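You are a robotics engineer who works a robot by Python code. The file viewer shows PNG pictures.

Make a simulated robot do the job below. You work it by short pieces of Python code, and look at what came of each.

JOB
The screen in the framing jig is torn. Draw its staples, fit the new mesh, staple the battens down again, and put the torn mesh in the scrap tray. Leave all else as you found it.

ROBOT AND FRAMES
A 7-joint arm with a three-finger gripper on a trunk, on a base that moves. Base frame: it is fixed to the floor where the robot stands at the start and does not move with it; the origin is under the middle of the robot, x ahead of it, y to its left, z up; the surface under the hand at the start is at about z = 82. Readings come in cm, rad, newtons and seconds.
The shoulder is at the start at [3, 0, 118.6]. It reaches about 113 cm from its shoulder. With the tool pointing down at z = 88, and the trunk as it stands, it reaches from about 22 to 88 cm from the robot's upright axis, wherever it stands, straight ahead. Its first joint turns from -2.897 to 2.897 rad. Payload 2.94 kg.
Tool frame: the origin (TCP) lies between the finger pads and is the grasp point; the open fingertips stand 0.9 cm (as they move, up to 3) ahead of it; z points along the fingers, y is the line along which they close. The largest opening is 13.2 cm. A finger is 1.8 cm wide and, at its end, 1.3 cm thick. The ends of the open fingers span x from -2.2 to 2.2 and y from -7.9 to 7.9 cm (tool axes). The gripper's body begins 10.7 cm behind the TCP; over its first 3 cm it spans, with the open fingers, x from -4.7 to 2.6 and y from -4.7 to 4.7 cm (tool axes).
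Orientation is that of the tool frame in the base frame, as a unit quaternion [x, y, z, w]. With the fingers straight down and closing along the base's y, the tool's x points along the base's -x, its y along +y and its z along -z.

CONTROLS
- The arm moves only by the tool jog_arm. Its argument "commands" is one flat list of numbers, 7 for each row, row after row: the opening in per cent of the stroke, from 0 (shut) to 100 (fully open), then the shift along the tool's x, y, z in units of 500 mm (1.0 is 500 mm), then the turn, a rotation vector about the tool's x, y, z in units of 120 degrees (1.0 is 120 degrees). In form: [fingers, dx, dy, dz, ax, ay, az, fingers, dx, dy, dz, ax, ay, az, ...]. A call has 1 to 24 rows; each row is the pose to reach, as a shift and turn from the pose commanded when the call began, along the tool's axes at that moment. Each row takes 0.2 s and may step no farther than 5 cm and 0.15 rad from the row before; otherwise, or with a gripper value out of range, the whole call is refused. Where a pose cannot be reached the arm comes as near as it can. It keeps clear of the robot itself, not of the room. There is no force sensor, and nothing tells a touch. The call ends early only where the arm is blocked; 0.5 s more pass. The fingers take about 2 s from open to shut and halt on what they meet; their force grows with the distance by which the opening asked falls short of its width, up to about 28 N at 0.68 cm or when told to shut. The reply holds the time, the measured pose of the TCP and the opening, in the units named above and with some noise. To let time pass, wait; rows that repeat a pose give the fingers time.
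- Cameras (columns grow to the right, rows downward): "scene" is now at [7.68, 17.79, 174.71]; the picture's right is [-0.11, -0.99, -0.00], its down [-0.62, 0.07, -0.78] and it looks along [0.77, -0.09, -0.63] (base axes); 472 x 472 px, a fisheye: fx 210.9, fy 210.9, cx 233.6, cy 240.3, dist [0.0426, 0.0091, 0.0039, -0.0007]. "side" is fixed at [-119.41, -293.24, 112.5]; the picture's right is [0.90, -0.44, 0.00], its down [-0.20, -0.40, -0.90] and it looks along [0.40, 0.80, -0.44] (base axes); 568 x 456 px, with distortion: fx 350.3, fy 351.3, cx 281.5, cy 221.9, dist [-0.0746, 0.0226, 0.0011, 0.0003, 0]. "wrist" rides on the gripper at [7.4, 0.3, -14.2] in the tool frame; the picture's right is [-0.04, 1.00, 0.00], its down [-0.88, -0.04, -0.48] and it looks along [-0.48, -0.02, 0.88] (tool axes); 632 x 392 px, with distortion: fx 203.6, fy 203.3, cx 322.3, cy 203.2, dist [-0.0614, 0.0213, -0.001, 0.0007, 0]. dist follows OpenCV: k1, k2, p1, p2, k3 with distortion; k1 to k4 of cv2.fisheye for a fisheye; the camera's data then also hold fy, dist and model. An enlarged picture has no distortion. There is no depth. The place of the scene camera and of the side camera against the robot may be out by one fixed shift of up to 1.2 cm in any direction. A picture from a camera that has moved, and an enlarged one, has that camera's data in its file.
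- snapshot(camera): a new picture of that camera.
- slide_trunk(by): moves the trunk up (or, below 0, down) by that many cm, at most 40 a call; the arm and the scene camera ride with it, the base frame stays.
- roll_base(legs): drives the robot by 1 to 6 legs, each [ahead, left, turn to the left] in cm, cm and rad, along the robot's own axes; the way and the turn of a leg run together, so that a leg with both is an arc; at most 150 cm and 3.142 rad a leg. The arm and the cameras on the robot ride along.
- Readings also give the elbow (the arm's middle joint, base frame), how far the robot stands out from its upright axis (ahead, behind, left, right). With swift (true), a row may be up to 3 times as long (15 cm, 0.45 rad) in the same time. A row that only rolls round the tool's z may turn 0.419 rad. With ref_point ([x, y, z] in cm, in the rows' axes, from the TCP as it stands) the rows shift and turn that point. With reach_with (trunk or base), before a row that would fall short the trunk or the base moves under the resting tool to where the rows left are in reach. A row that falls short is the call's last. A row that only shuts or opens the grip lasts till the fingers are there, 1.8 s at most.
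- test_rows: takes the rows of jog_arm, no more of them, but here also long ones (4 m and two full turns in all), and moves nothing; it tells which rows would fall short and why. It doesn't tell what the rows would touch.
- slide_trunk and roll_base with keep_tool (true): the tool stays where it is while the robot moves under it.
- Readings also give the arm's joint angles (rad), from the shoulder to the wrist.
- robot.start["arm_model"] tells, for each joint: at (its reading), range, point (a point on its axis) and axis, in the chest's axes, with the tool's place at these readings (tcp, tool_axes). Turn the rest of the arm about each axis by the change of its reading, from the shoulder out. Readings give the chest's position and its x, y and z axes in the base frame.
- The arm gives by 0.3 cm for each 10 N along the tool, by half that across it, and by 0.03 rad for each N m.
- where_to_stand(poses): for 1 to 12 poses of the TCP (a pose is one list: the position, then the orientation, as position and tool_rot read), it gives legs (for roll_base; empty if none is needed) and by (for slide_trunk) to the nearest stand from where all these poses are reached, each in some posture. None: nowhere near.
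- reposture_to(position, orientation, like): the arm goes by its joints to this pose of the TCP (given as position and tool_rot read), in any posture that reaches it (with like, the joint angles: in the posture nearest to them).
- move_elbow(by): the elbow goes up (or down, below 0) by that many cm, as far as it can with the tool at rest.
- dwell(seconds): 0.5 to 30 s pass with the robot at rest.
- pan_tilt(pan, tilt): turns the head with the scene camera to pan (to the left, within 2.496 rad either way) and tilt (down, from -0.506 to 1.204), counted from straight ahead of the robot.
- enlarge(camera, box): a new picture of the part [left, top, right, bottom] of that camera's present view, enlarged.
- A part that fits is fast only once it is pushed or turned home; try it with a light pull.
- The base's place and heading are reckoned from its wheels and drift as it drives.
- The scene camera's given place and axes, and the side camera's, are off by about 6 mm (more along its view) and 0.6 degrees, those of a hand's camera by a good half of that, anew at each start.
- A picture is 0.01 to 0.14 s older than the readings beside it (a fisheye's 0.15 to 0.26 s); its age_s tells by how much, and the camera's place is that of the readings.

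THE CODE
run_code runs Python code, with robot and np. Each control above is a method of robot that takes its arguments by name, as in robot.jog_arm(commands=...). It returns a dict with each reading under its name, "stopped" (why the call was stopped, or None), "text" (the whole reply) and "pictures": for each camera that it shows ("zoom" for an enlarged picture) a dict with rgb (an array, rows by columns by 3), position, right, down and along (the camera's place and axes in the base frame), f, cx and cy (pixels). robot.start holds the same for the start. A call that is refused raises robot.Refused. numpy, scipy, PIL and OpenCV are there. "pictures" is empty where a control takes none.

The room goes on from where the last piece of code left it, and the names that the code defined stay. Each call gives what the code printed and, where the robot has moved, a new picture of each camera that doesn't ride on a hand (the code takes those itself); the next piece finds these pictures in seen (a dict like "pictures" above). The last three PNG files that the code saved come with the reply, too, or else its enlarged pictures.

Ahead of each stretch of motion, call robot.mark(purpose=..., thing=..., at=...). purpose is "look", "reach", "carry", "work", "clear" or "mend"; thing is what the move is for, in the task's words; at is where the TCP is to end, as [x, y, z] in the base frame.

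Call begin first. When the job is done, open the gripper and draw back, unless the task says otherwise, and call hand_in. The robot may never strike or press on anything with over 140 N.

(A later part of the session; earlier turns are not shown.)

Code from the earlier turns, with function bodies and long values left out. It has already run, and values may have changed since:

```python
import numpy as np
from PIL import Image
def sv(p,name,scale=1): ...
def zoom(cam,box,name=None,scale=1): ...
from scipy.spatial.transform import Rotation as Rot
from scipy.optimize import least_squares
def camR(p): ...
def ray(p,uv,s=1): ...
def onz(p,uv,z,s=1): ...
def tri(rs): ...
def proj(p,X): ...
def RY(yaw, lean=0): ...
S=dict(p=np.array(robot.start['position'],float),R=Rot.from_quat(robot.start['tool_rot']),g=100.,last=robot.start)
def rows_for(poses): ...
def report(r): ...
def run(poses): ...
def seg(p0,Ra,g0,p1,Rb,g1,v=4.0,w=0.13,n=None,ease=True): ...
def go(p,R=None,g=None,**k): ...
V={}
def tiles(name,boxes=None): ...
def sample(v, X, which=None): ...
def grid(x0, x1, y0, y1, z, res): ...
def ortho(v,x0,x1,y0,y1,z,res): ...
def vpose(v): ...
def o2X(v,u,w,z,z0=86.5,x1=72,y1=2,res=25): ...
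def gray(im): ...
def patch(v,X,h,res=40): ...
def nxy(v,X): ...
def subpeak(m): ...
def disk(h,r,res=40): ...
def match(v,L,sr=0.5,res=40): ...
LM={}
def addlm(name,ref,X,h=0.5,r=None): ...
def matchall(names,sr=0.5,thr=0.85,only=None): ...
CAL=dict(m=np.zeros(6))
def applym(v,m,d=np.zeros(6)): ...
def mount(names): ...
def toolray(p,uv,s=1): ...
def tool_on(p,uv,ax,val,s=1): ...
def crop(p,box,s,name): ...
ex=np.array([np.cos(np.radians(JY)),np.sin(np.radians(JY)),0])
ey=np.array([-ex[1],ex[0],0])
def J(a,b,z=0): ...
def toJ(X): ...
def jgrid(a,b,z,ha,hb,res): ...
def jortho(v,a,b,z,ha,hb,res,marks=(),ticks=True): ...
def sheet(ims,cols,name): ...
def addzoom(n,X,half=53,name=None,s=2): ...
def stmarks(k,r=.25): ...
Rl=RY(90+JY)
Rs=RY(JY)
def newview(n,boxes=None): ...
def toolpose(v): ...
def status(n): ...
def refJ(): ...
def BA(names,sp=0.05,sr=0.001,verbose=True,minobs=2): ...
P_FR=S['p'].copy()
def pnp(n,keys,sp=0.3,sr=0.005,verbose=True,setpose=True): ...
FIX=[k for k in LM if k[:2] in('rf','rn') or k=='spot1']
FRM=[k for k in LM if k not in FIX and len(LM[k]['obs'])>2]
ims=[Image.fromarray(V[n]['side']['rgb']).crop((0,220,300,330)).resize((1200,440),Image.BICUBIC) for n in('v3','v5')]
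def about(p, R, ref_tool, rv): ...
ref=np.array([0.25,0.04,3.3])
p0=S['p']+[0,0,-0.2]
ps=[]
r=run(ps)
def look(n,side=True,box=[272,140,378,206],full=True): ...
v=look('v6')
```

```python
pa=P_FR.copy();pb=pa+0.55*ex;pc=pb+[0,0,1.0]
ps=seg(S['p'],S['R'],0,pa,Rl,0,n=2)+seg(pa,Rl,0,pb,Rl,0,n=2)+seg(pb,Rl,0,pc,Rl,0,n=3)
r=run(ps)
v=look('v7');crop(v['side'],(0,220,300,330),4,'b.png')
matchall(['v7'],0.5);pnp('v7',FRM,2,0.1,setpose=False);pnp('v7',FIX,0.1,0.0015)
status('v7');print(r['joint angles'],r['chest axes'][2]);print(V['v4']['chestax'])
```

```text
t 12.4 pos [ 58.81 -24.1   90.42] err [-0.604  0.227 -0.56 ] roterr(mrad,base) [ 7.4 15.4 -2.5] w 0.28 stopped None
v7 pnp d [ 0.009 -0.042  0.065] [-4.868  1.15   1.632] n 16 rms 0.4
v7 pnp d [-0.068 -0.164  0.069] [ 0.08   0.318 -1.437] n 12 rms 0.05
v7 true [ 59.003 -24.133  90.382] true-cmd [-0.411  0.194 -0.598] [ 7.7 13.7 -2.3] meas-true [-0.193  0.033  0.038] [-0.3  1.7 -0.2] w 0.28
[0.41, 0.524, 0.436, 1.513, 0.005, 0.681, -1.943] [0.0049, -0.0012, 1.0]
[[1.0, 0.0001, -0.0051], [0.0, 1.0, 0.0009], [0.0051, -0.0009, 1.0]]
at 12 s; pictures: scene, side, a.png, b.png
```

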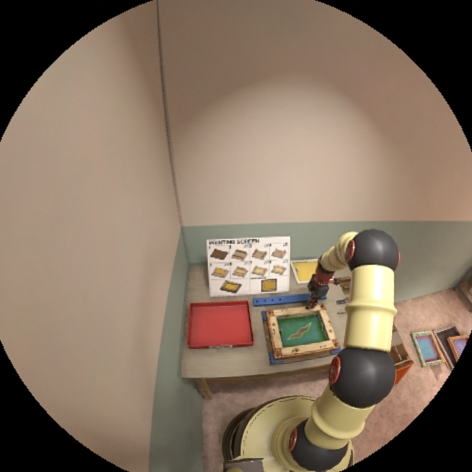

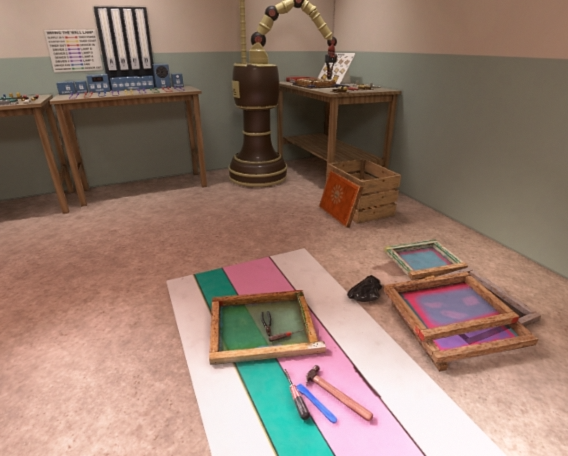

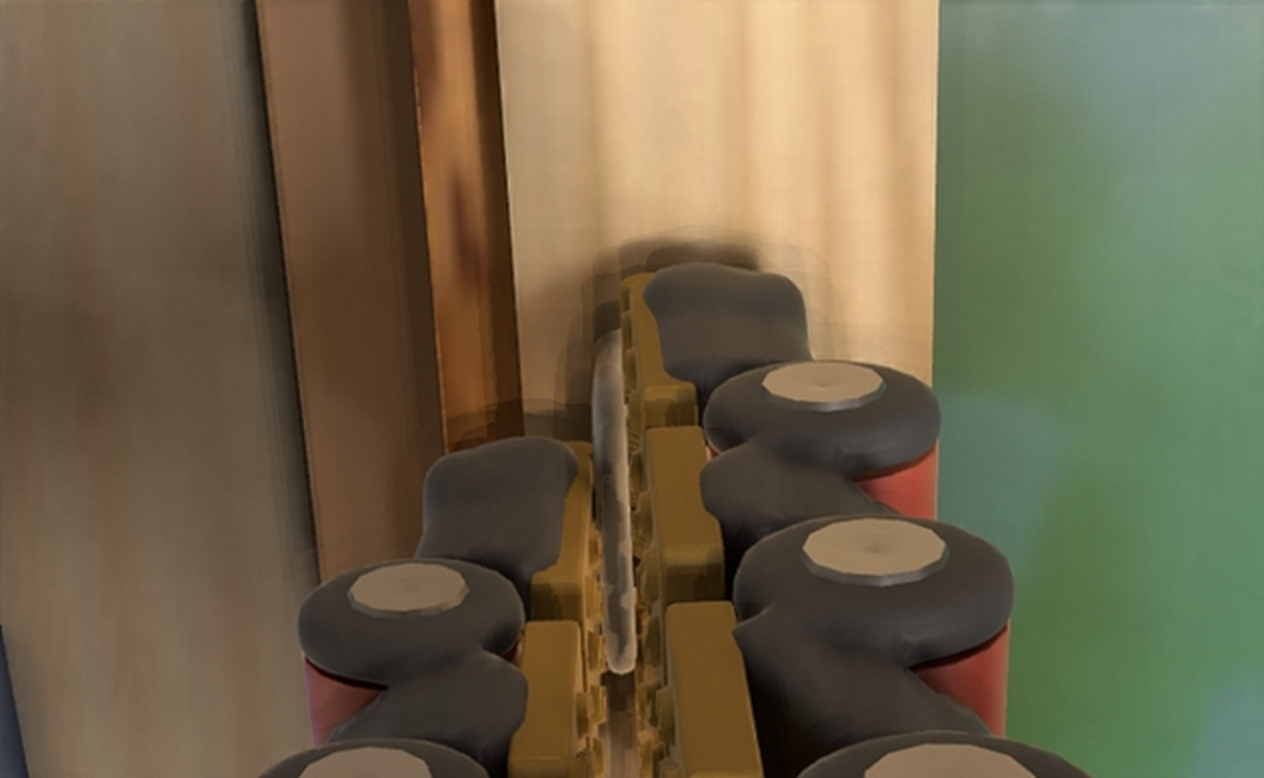

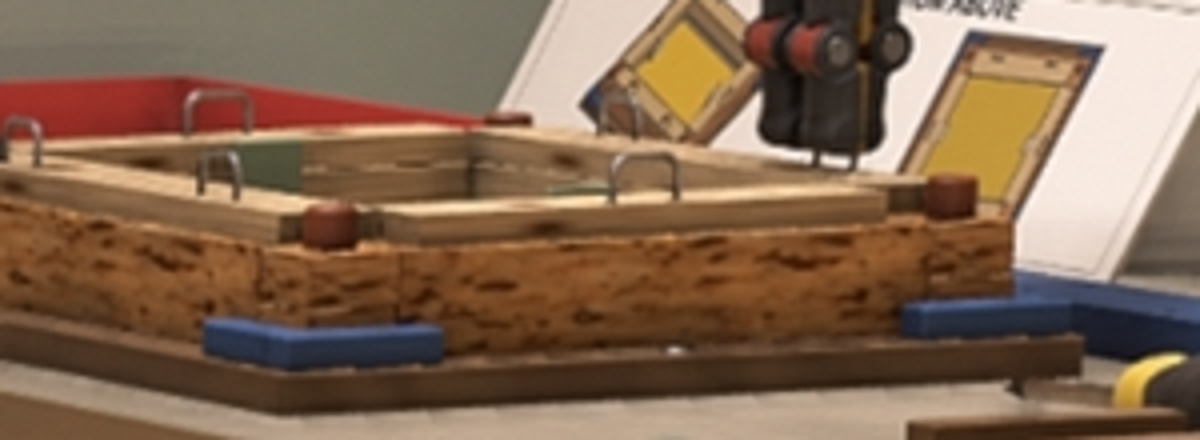

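```python
pd=pa+0.8*ex+[0,0,1.55];pe=pa+[0,0,1.0]
ps=seg(S['p'],Rl,0,pd,Rl,0,n=2)+[(pd,Rl,0)]+seg(pd,Rl,0,pe,Rl,0,n=3)
r=run(ps)
v=look('v8');crop(v['side'],(0,220,300,330),4,'b.png')
matchall(['v8'],0.5);pnp('v8',FRM,2,0.1,setpose=False);pnp('v8',FIX,0.1,0.0015)
status('v8');print(r['joint angles'],r['chest axes'][2])
```

```text
t 13.8 pos [ 58.6  -24.08  90.87] err [-0.264  0.225 -0.11 ] roterr(mrad,base) [ 4.3  1.3 -2.5] w 0.24 stopped None
v8 pnp d [ 0.703 -0.055 -0.729] [ 2.498 31.152  3.559] n 14 rms 0.46
v8 pnp d [-0.011 -0.014  0.018] [0.366 0.127 0.989] n 12 rms 0.05
v8 true [ 58.856 -24.091  90.894] true-cmd [-0.008  0.213 -0.086] [ 2.9 -0.2 -2. ] meas-true [-0.256  0.011 -0.024] [ 1.4  1.5 -0.4] w 0.24
[0.412, 0.503, 0.44, 1.531, 0.005, 0.663, -1.944] [0.0051, -0.0013, 1.0]
at 14 s; pictures: scene, side, a.png, b.png
```

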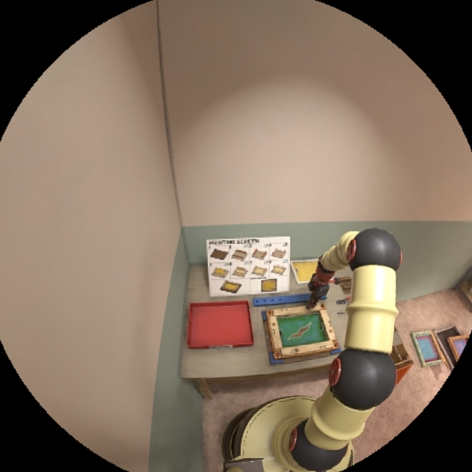

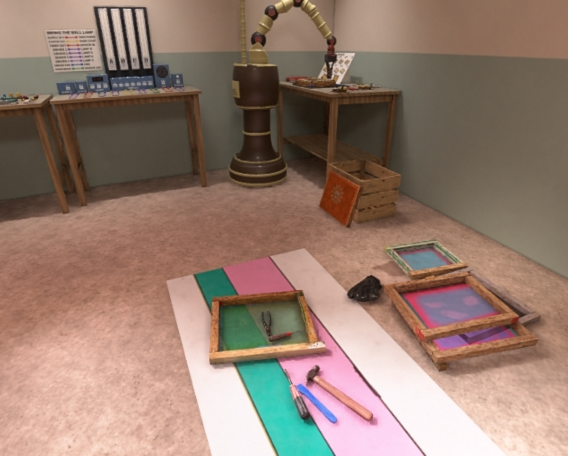

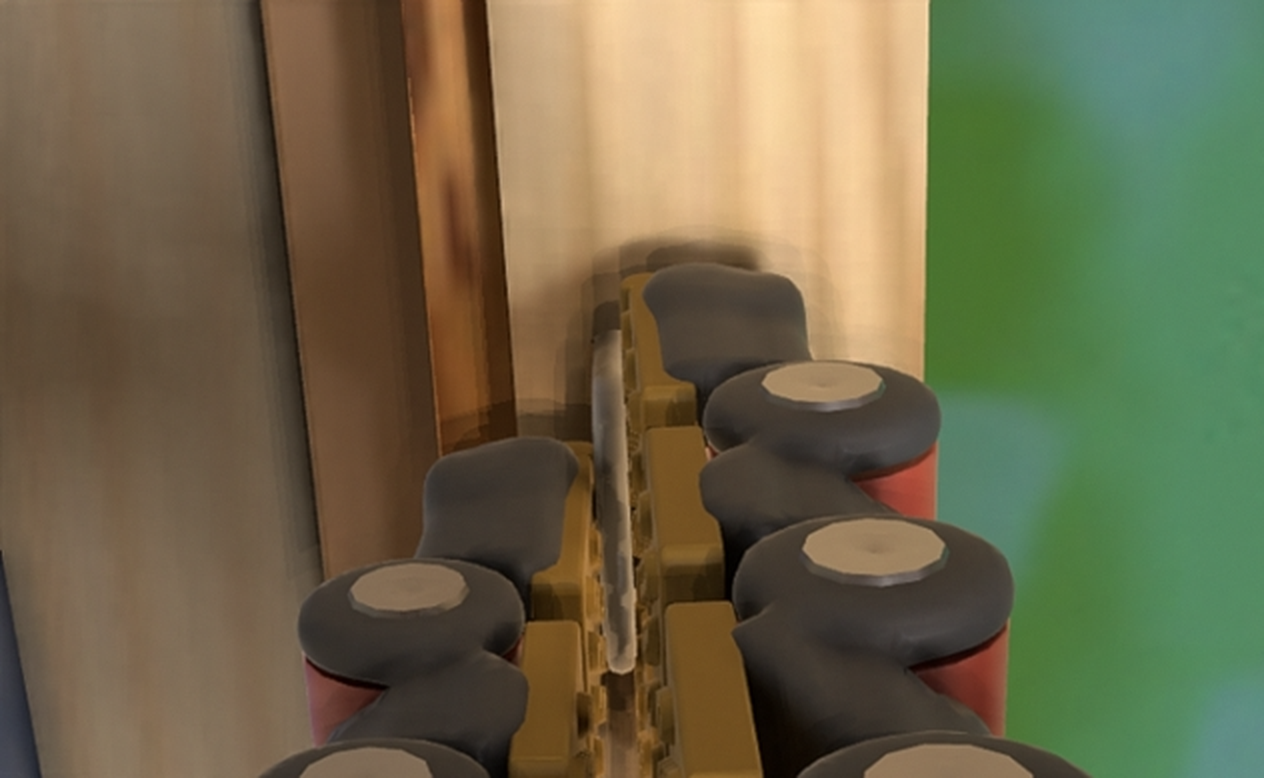

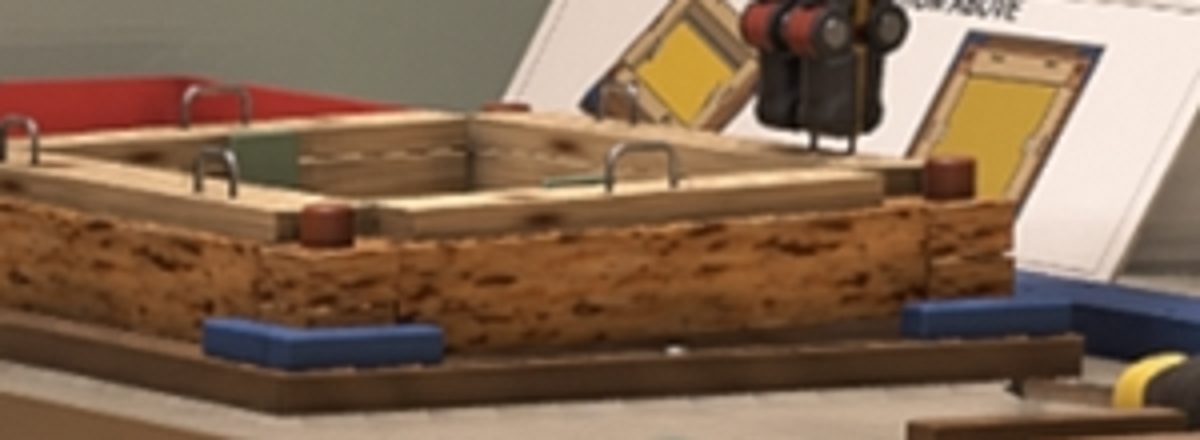

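```python
ims=[Image.fromarray(V[n]['side']['rgb']).crop((90,235,270,300)).resize((1260,455),Image.BICUBIC) for n in('v4','v6','v8')]
sheet(ims,1,'a.png')
zoom('scene',[262,295,342,370],'b.png',2)
ims=[Image.fromarray(V[n]['t'][0]['rgb']).crop((270,120,350,350)).resize((240,690),Image.BICUBIC) for n in('v4','v5','v6','v7','v8')]
sheet(ims,5,'c.png')
```

```text
at 14 s; pictures: a.png, b.png, c.png
```

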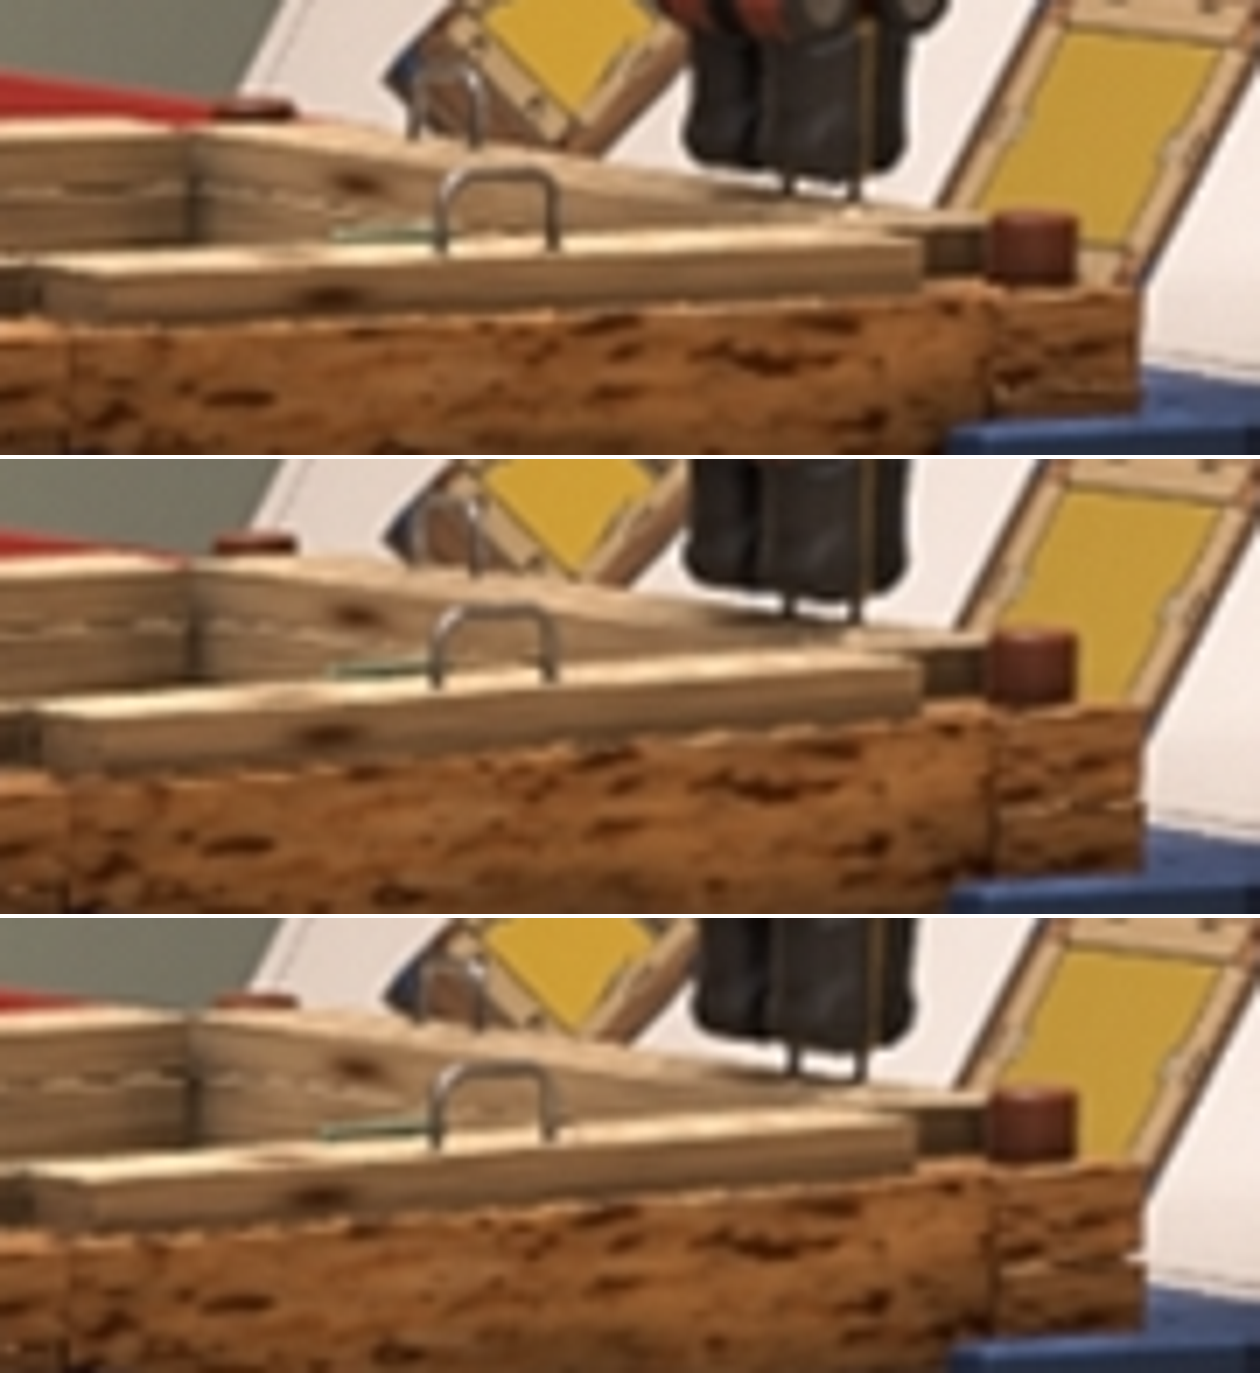

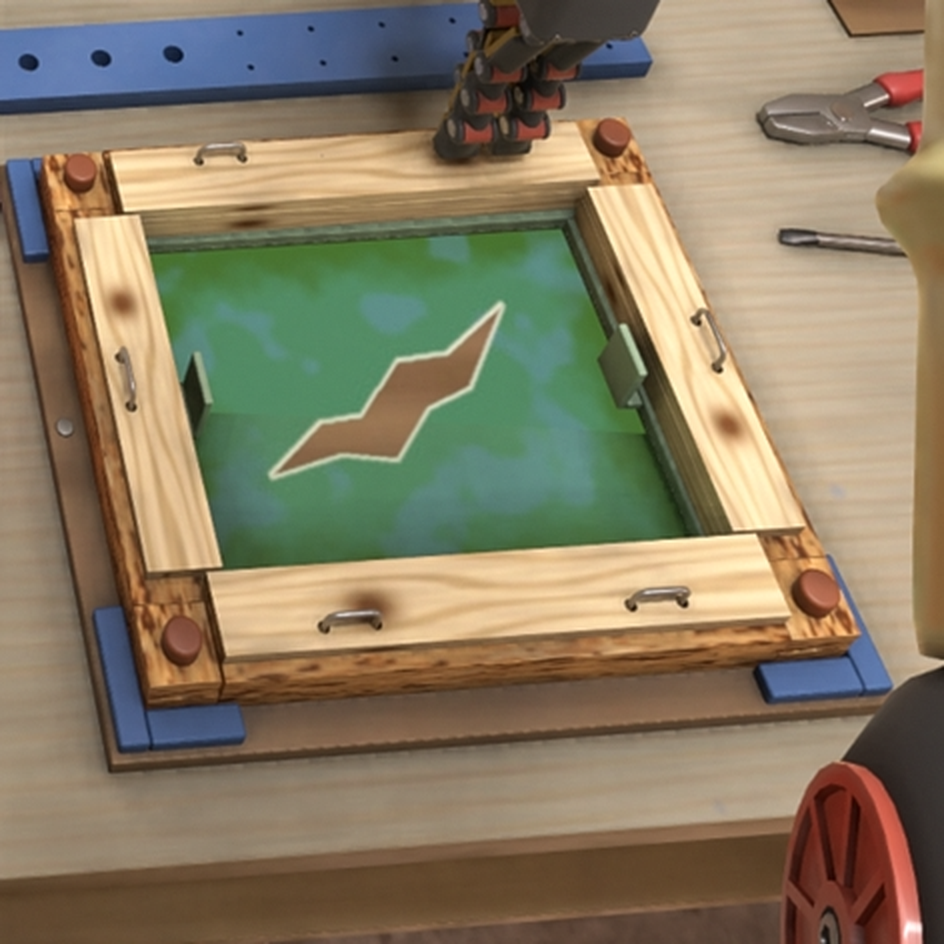

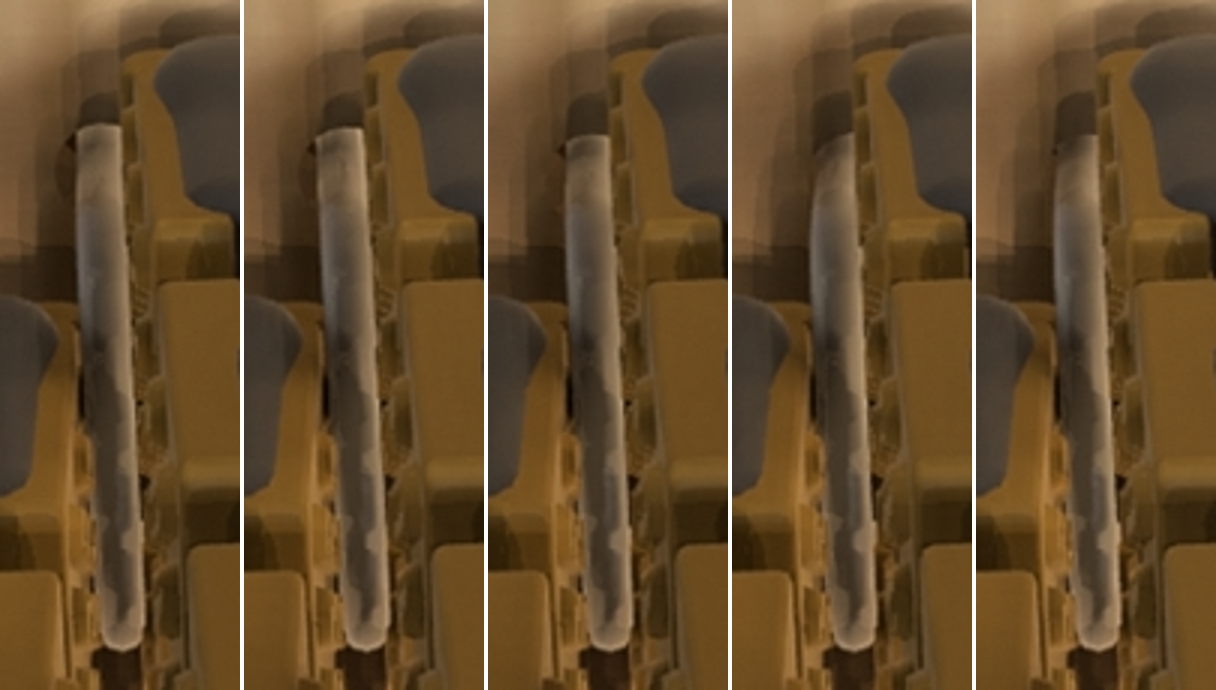

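```python
ps=[]
for dx,dy,a in ((-.15,0,-.01),(-.3,.1,-.02),(-.45,.2,-.03),(-.4,.1,-.04),(-.3,-.1,-.03),(-.2,-.1,-.015),(-.2,0,0),(-.2,0,0)):
    p,R=about(pe+dx*ex+dy*ey,Rl,ref,a*ey);ps.append((p,R,0))
r=run(ps)
v=look('v9')
ims=[Image.fromarray(V[n]['side']['rgb']).crop((90,235,270,300)).resize((1260,455),Image.BICUBIC) for n in('v8','v9')]
sheet(ims,1,'b.png')
matchall(['v9'],0.5);pnp('v9',FRM,2,0.1,setpose=False);pnp('v9',FIX,0.1,0.0015)
status('v9');print(r['joint angles'],r['chest axes'][2])
```

```text
t 15.6 pos [ 58.49 -24.07  90.9 ] err [-0.175  0.227 -0.08 ] roterr(mrad,base) [-4.2  1.5 -2.5] w 0.24 stopped None
v9 pnp d [ 0.581 -0.245 -0.591] [12.407 14.809  3.019] n 13 rms 0.5
v9 pnp d [0.058 0.091 0.059] [-0.596 -0.161 -0.128] n 13 rms 0.07
v9 true [ 58.565 -24.057  90.883] true-cmd [-0.099  0.24  -0.097] [-2.7  0.9 -2.8] meas-true [-0.075 -0.013  0.017] [-1.5  0.6  0.3] w 0.24
[0.41, 0.496, 0.443, 1.538, -0.003, 0.66, -1.936] [0.0054, -0.0009, 1.0]
at 16 s; pictures: scene, side, a.png, b.png
```

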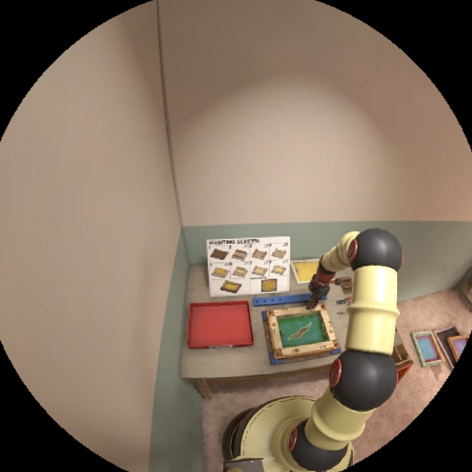

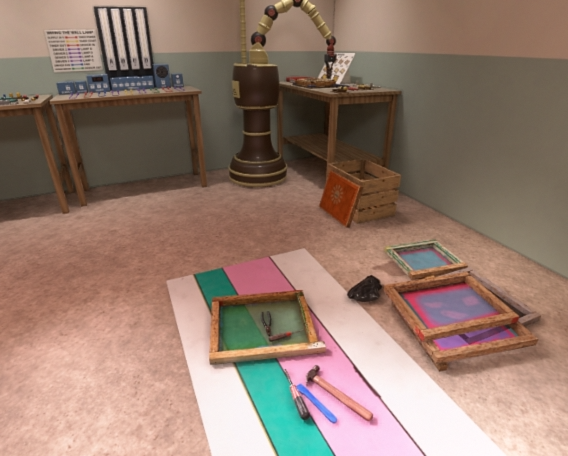

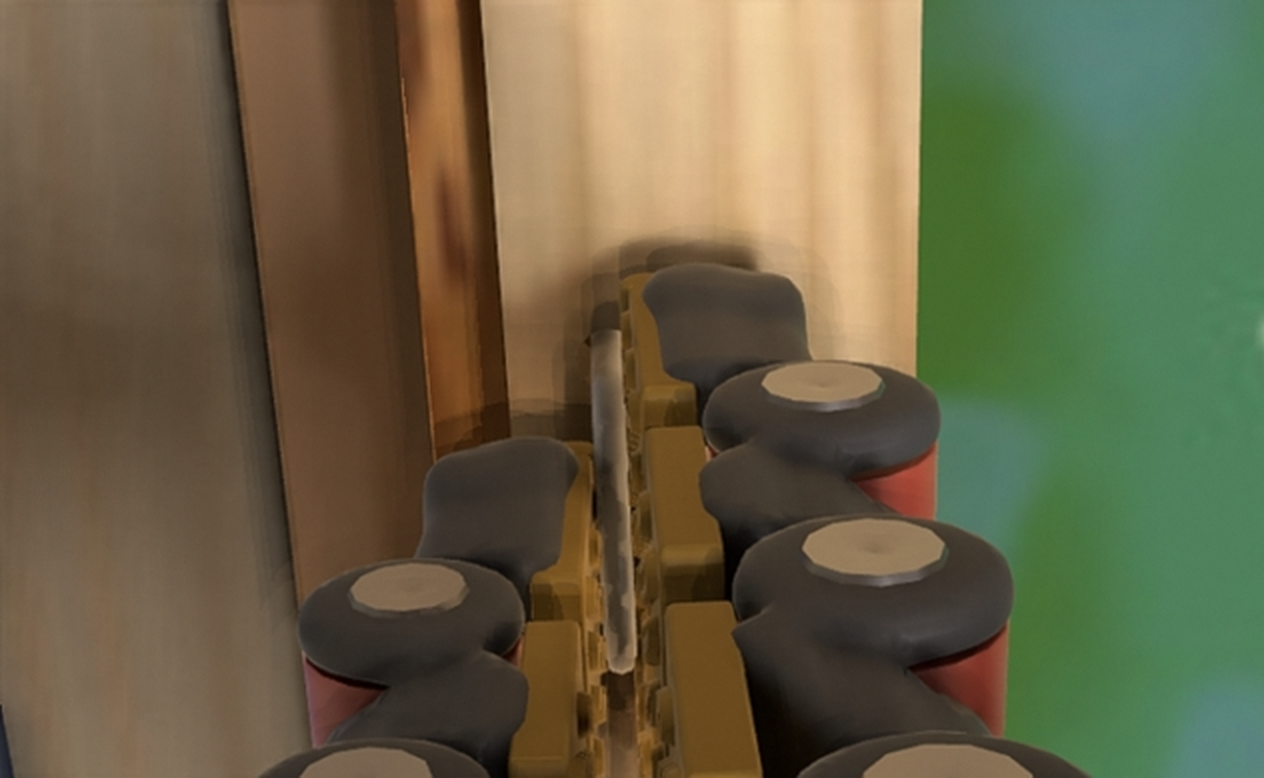

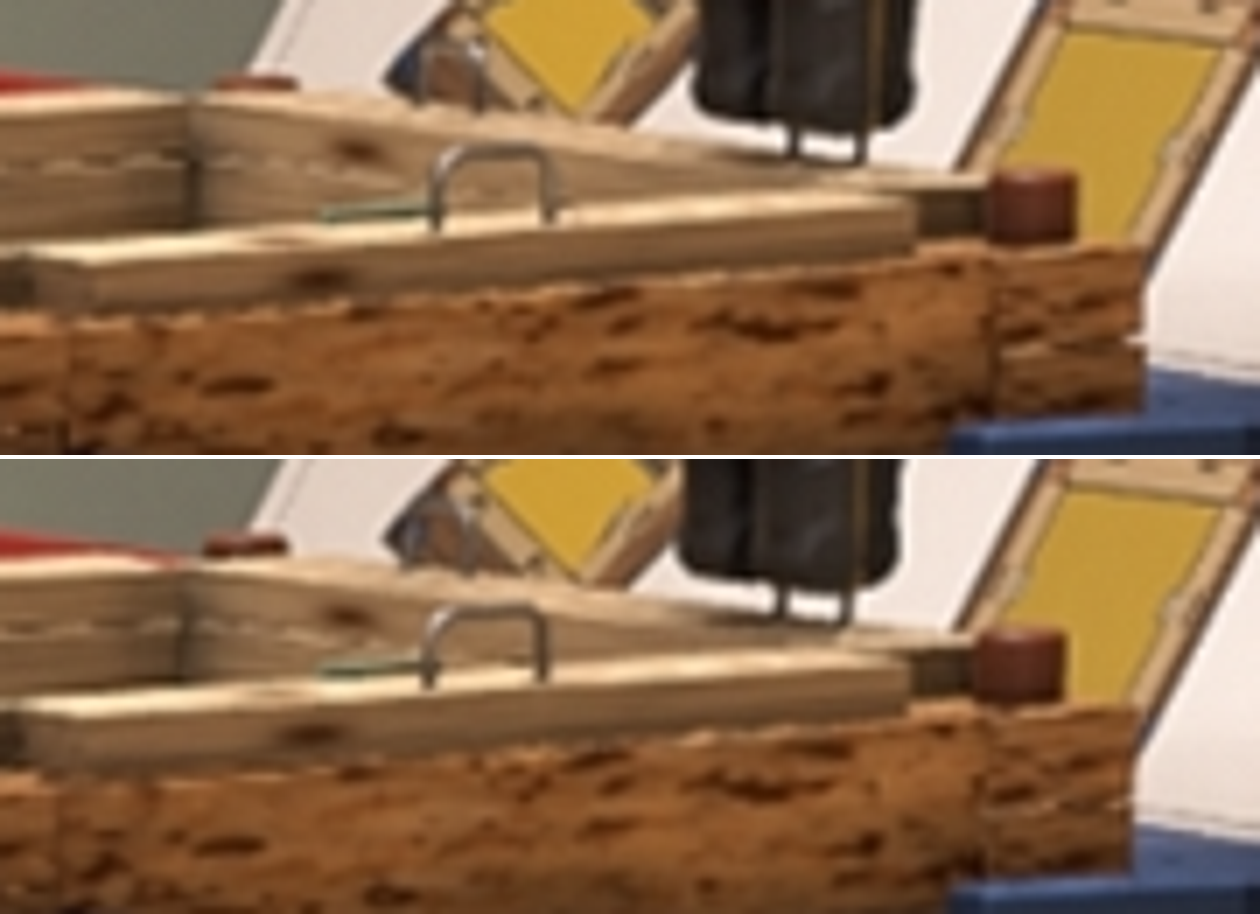

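```python
ps=[];p0=S['p'].copy();ref2=np.array([0.25,0.04,4.6])
for k in range(14):
    amp=0.05*min(1,(k+1)/2,(13-k)/2);th=k*np.pi/3
    w=min(1,(k+1)/2,(13-k)/2)
    p,R=about(p0,Rl,ref2,(-0.02*w+amp*np.sin(th))*ey+(-0.01*w-amp*np.cos(th))*ex);ps.append((p,R,0))
r=run(ps)
v=look('v10')
ims=[Image.fromarray(V[n]['side']['rgb']).crop((90,235,270,300)).resize((1260,455),Image.BICUBIC) for n in('v9','v10')]
sheet(ims,1,'b.png')
matchall(['v10'],0.5);pnp('v10',FRM,2,0.1,setpose=False);pnp('v10',FIX,0.1,0.0015)
status('v10');print(r['joint angles'],r['chest axes'][2])
```

```text
t 18.9 pos [ 58.46 -24.3   90.96] err [-0.205 -0.003 -0.02 ] roterr(mrad,base) [ 2.8 -2.9 -2.5] w 0.24 stopped None
v10 pnp d [ 0.457 -0.472 -1.055] [25.823 14.798 -0.753] n 14 rms 0.56
v10 pnp d [ 0.109 -0.03  -0.04 ] [-0.447 -0.74  -0.493] n 13 rms 0.04
v10 true [ 58.604 -24.223  90.941] true-cmd [-0.06   0.074 -0.039] [ 3.3 -2.8 -3.4] meas-true [-0.144 -0.077  0.019] [-0.5 -0.1  1. ] w 0.24
[0.415, 0.496, 0.443, 1.538, 0.007, 0.658, -1.948] [0.0055, -0.0012, 1.0]
at 19 s; pictures: scene, side, a.png, b.png
```

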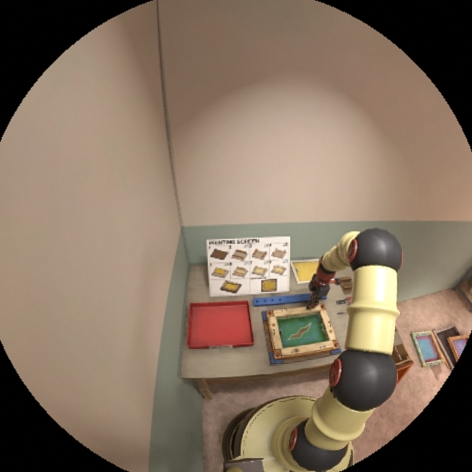

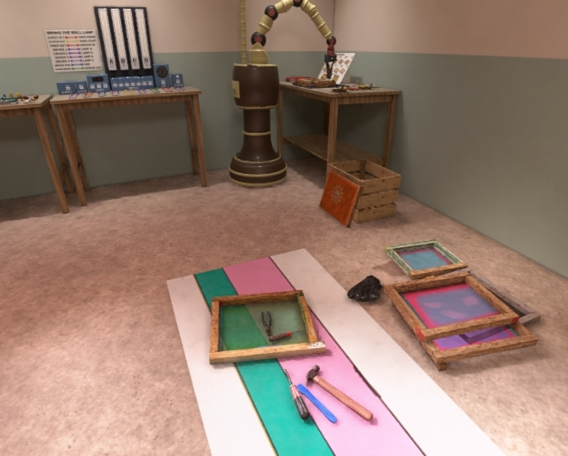

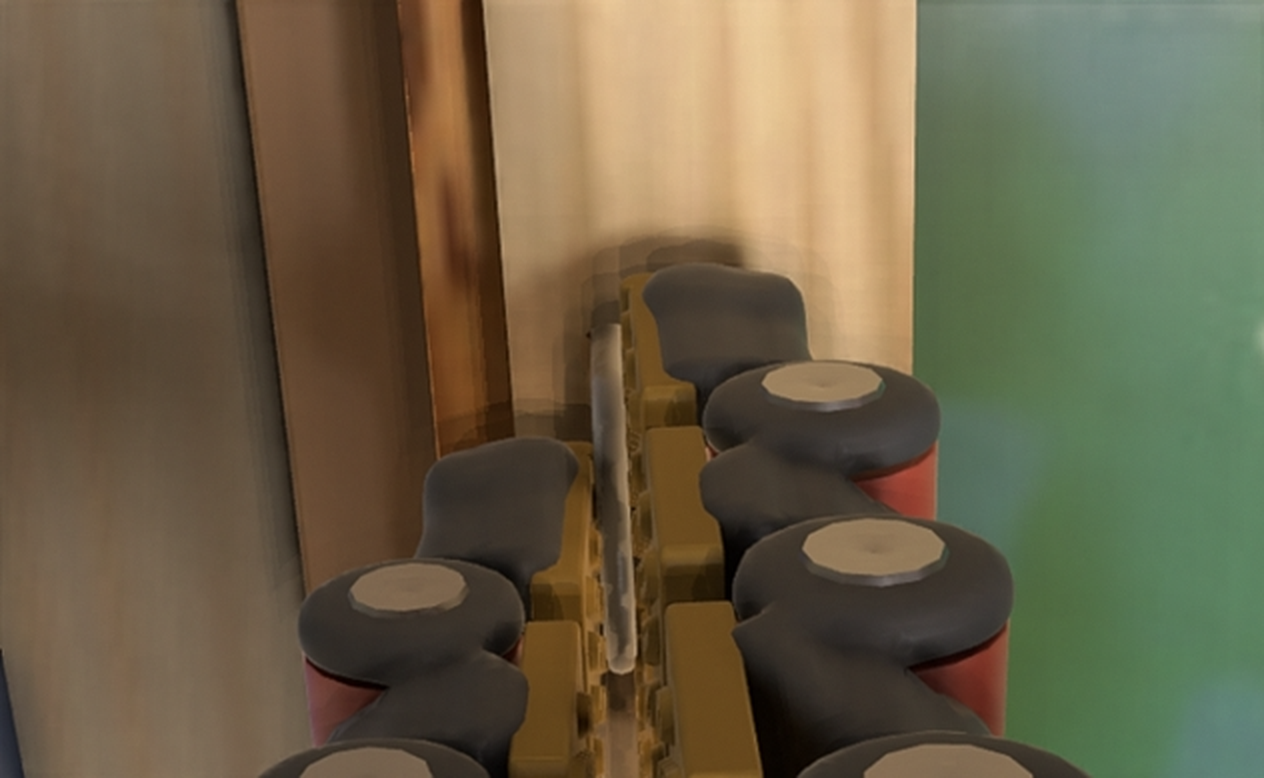

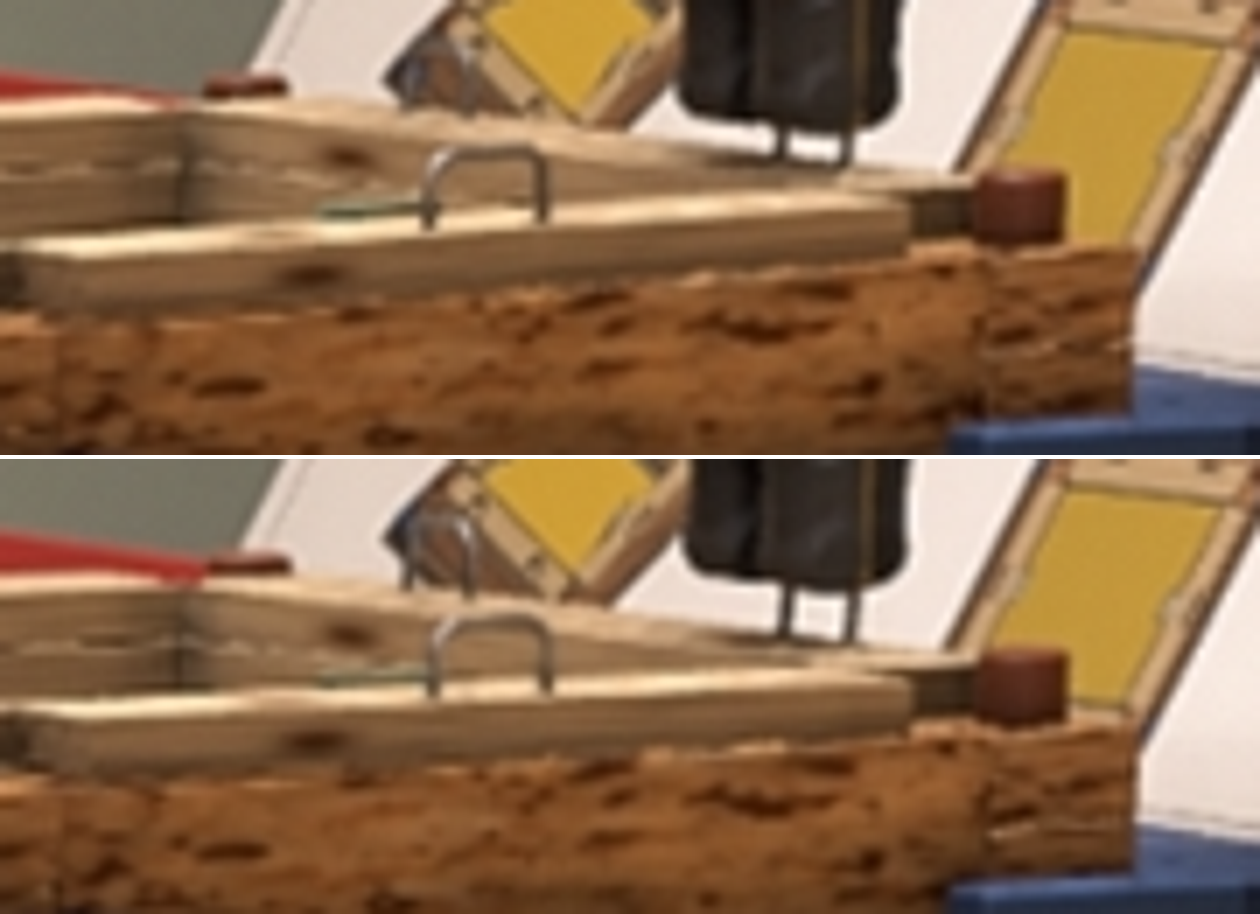

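```python
ps=[];p0=S['p'].copy()
seq=[.5,1,0,-1,0,1,0,-1,0,1,0,-1,-.5,0]
for k,a in enumerate(seq):
    p,R=about(p0+[0,0,0.6*(k+1)/len(seq)],Rl,ref2+[0,0,.3],0.07*a*ex);ps.append((p,R,0))
r=run(ps)
v=look('v11')
ims=[Image.fromarray(V[n]['side']['rgb']).crop((90,235,270,300)).resize((1260,455),Image.BICUBIC) for n in('v10','v11')]
sheet(ims,1,'b.png')
matchall(['v11'],0.5);pnp('v11',FRM,2,0.1,setpose=False);pnp('v11',FIX,0.1,0.0015)
status('v11');print(r['joint angles'],r['chest axes'][2])
```

```text
t 22.1 pos [ 58.59 -24.09  91.7 ] err [-0.075  0.207  0.12 ] roterr(mrad,base) [ 1.4  1.4 -2.5] w 0.24 stopped None
v11 pnp d [ 0.027 -0.321 -0.028] [ 4.059 -5.676 -1.853] n 15 rms 0.43
v11 pnp d [ 0.025 -0.081 -0.066] [ 1.099 -0.601 -0.327] n 13 rms 0.06
v11 true [ 58.646 -24.015  91.652] true-cmd [-0.019  0.282  0.072] [ 1.8  0.9 -3.3] meas-true [-0.056 -0.075  0.048] [-0.4  0.5  0.8] w 0.24
[0.41, 0.49, 0.436, 1.538, 0.003, 0.675, -1.941] [0.0048, -0.0011, 1.0]
at 22 s; pictures: scene, side, a.png, b.png
```

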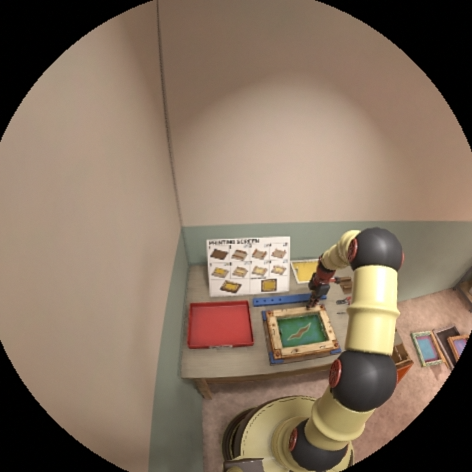

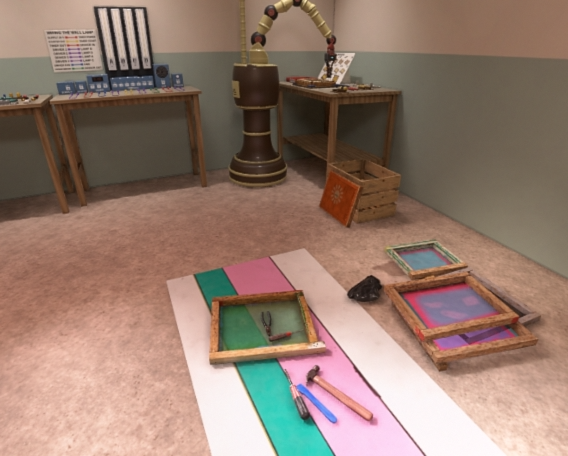

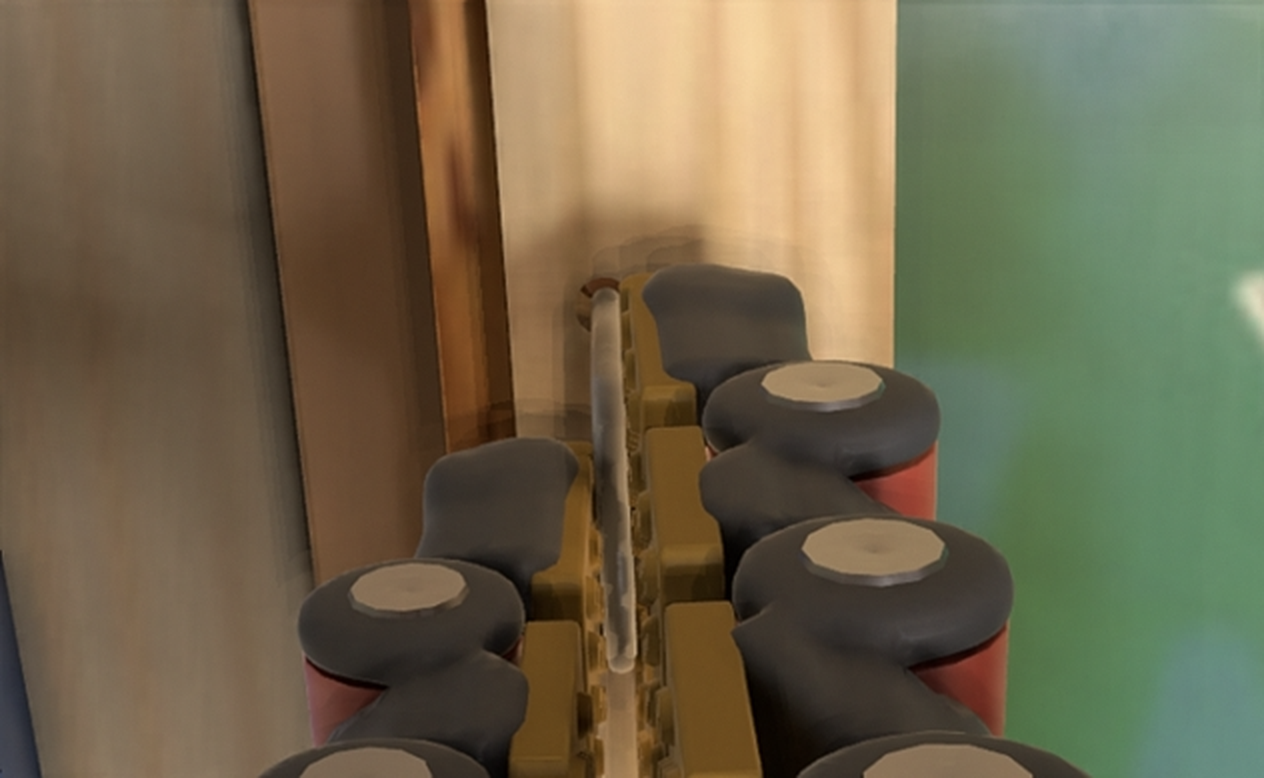

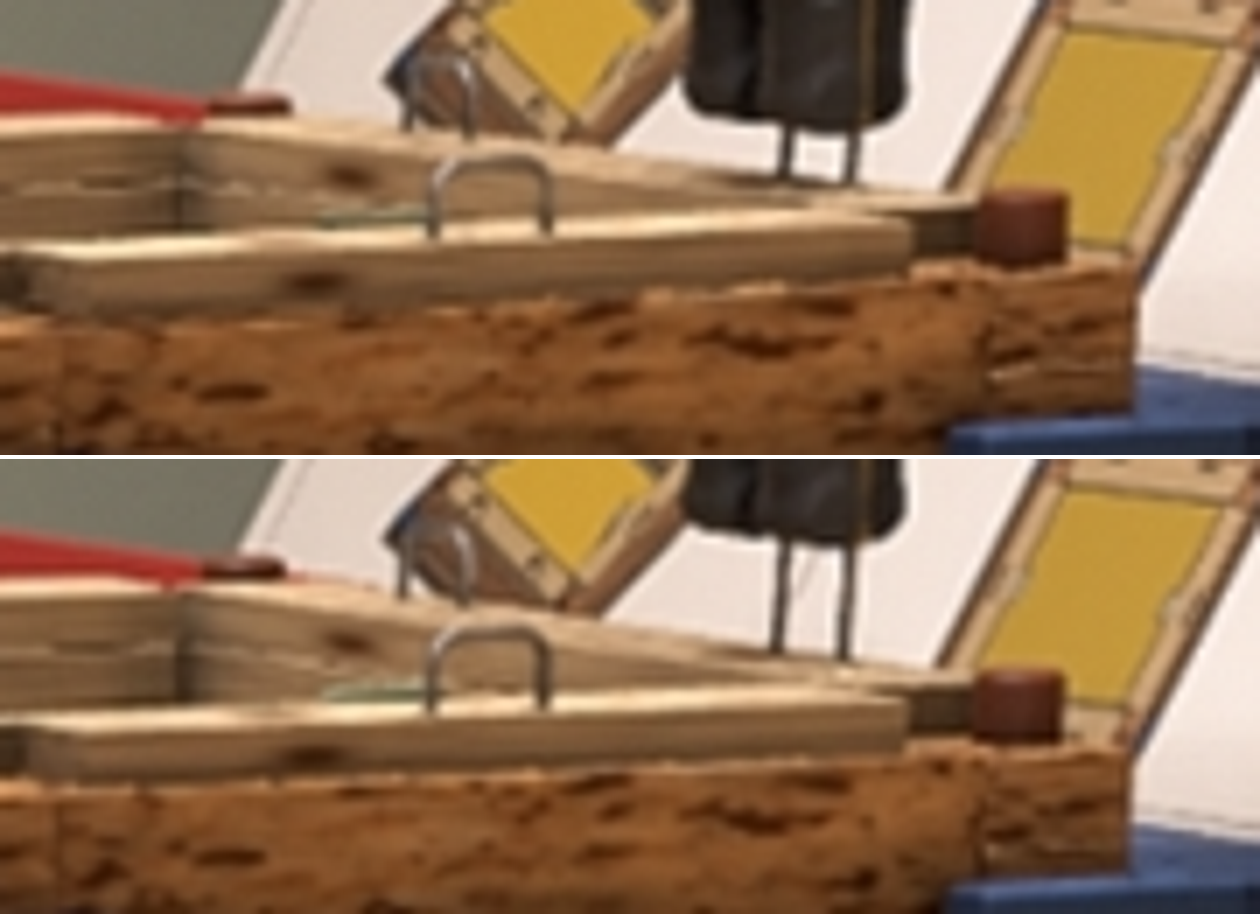

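```python
def arc(p1,R1,g1=None,zc=None,up=1.5,down=1.5,v=4.0,w=0.13,vend=1.2,p0=None,Ra=None,g0=None,gspan=(0.05,0.8)):
    """smooth path: straight up by `up`, over height zc, straight down by `down`"""
    p0=S['p'] if p0 is None else np.array(p0,float);Ra=S['R'] if Ra is None else Ra;g0=S['g'] if g0 is None else g0
    g1=g0 if g1 is None else g1;p1=np.array(p1,float)
    a=p0+[0,0,up];b=p1+[0,0,down];zc=max(a[2],b[2])+1 if zc is None else zc
    t=np.linspace(0,1,200);h=t*t*t*(10-15*t+6*t*t)
    za=a[2]+(zc-a[2])*(1-(1-np.clip(t/.42,0,1))**2);zb=(b[2]-zc)*np.clip((t-.58)/.42,0,1)**2
    mid=np.c_[a[0]+(b[0]-a[0])*h,a[1]+(b[1]-a[1])*h,za+zb]
    hr=np.clip((t-.05)/.9,0,1)
    P=np.r_[np.linspace(p0,a,20),mid,np.linspace(b,p1,20)];Hh=np.r_[np.zeros(20),hr,np.ones(20)]
    rv=(R1*Ra.inv()).as_rotvec();ang=np.linalg.norm(rv)
    ds=np.linalg.norm(np.diff(P,axis=0),axis=1);s=np.r_[0,np.cumsum(ds)];de=np.minimum(s,s[-1]-s)[1:]
    vl=np.minimum(v,vend+0.7*de)
    dt=np.maximum(ds/vl,np.diff(Hh)*ang/w)+1e-9;T=np.r_[0,np.cumsum(dt)];n=int(np.ceil(T[-1]))
    out=[]
    for k in range(1,n+1):
        tt=T[-1]*k/n;p=np.array([np.interp(tt,T,P[:,i]) for i in range(3)]);hh=np.interp(tt,T,Hh)
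        gg=np.clip((hh-gspan[0])/(gspan[1]-gspan[0]),0,1)
        out.append((p,Rot.from_rotvec(rv*hh)*Ra,g0+(g1-g0)*gg))
    return out
def runlong(ps):
    while len(ps)>24:
        r=run(ps[:24]);ps=ps[24:]
        if r['stopped']: return r
    return run(ps)
def slot(i): return (LM[f'rf{i}']['X']+LM[f'rn{i}']['X'])/2
ZR=slot(3)[2]
BIAS=np.array([-0.05,0.18,0.08])
tgt=slot(3)+[0,0,5.05+0.9]-Rs.apply([0.23,0.04,0])-BIAS
ps=arc(tgt,Rs,0,zc=94.3,up=1.5,down=1.5);print(len(ps),tgt)
for p,R,g in ps: print(p,end=' ')
robot.mark(purpose='carry',thing='staple to the blue rack',at=[float(x) for x in slot(3)+[0,0,4]])
r=run(ps)
v=look('v12');crop(v['side'],(200,230,320,320),9,'b.png')
matchall(['v12'],0.5);pnp('v12',FIX,0.1,0.0015)
status('v12');print(r['joint angles'],r['chest axes'][2]);sv(v['full'],'c.png',2)
```

```text
15 [ 67.888 -28.189  89.115]
[ 58.667 -24.298  93.247] [ 58.791 -24.35   93.669] [ 59.125 -24.491  93.931] [ 59.722 -24.743  94.123] [ 60.574 -25.102  94.246] [ 61.632 -25.549  94.298] [ 62.82 -26.05  94.3 ] [ 64.045 -26.567  94.3  ] [ 65.209 -27.058  94.273] [ 66.22  -27.485  94.061] [ 67.01  -27.818  93.638] [ 67.538 -28.041  93.003] [ 67.81  -28.156  92.157] [ 67.888 -28.189  90.708] [ 67.888 -28.189  89.115] t 25.7 pos [ 67.76 -28.    89.27] err [-0.128  0.189  0.155] roterr(mrad,base) [ 2. -2.  2.] w 0.24 stopped None
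v12 pnp d [0.019 0.088 0.01 ] [ 0.561 -0.329  0.234] n 11 rms 0.15
v12 true [ 67.649 -27.86   89.247] true-cmd [-0.239  0.329  0.132] [ 1.4 -0.4  1.6] meas-true [ 0.111 -0.14   0.023] [ 0.6 -1.6  0.3] w 0.24
[0.412, 0.74, 0.349, 1.236, 0.003, 0.81, -0.375] [0.0056, -0.0012, 1.0]
at 26 s; pictures: scene, side, a.png, b.png, c.png
```

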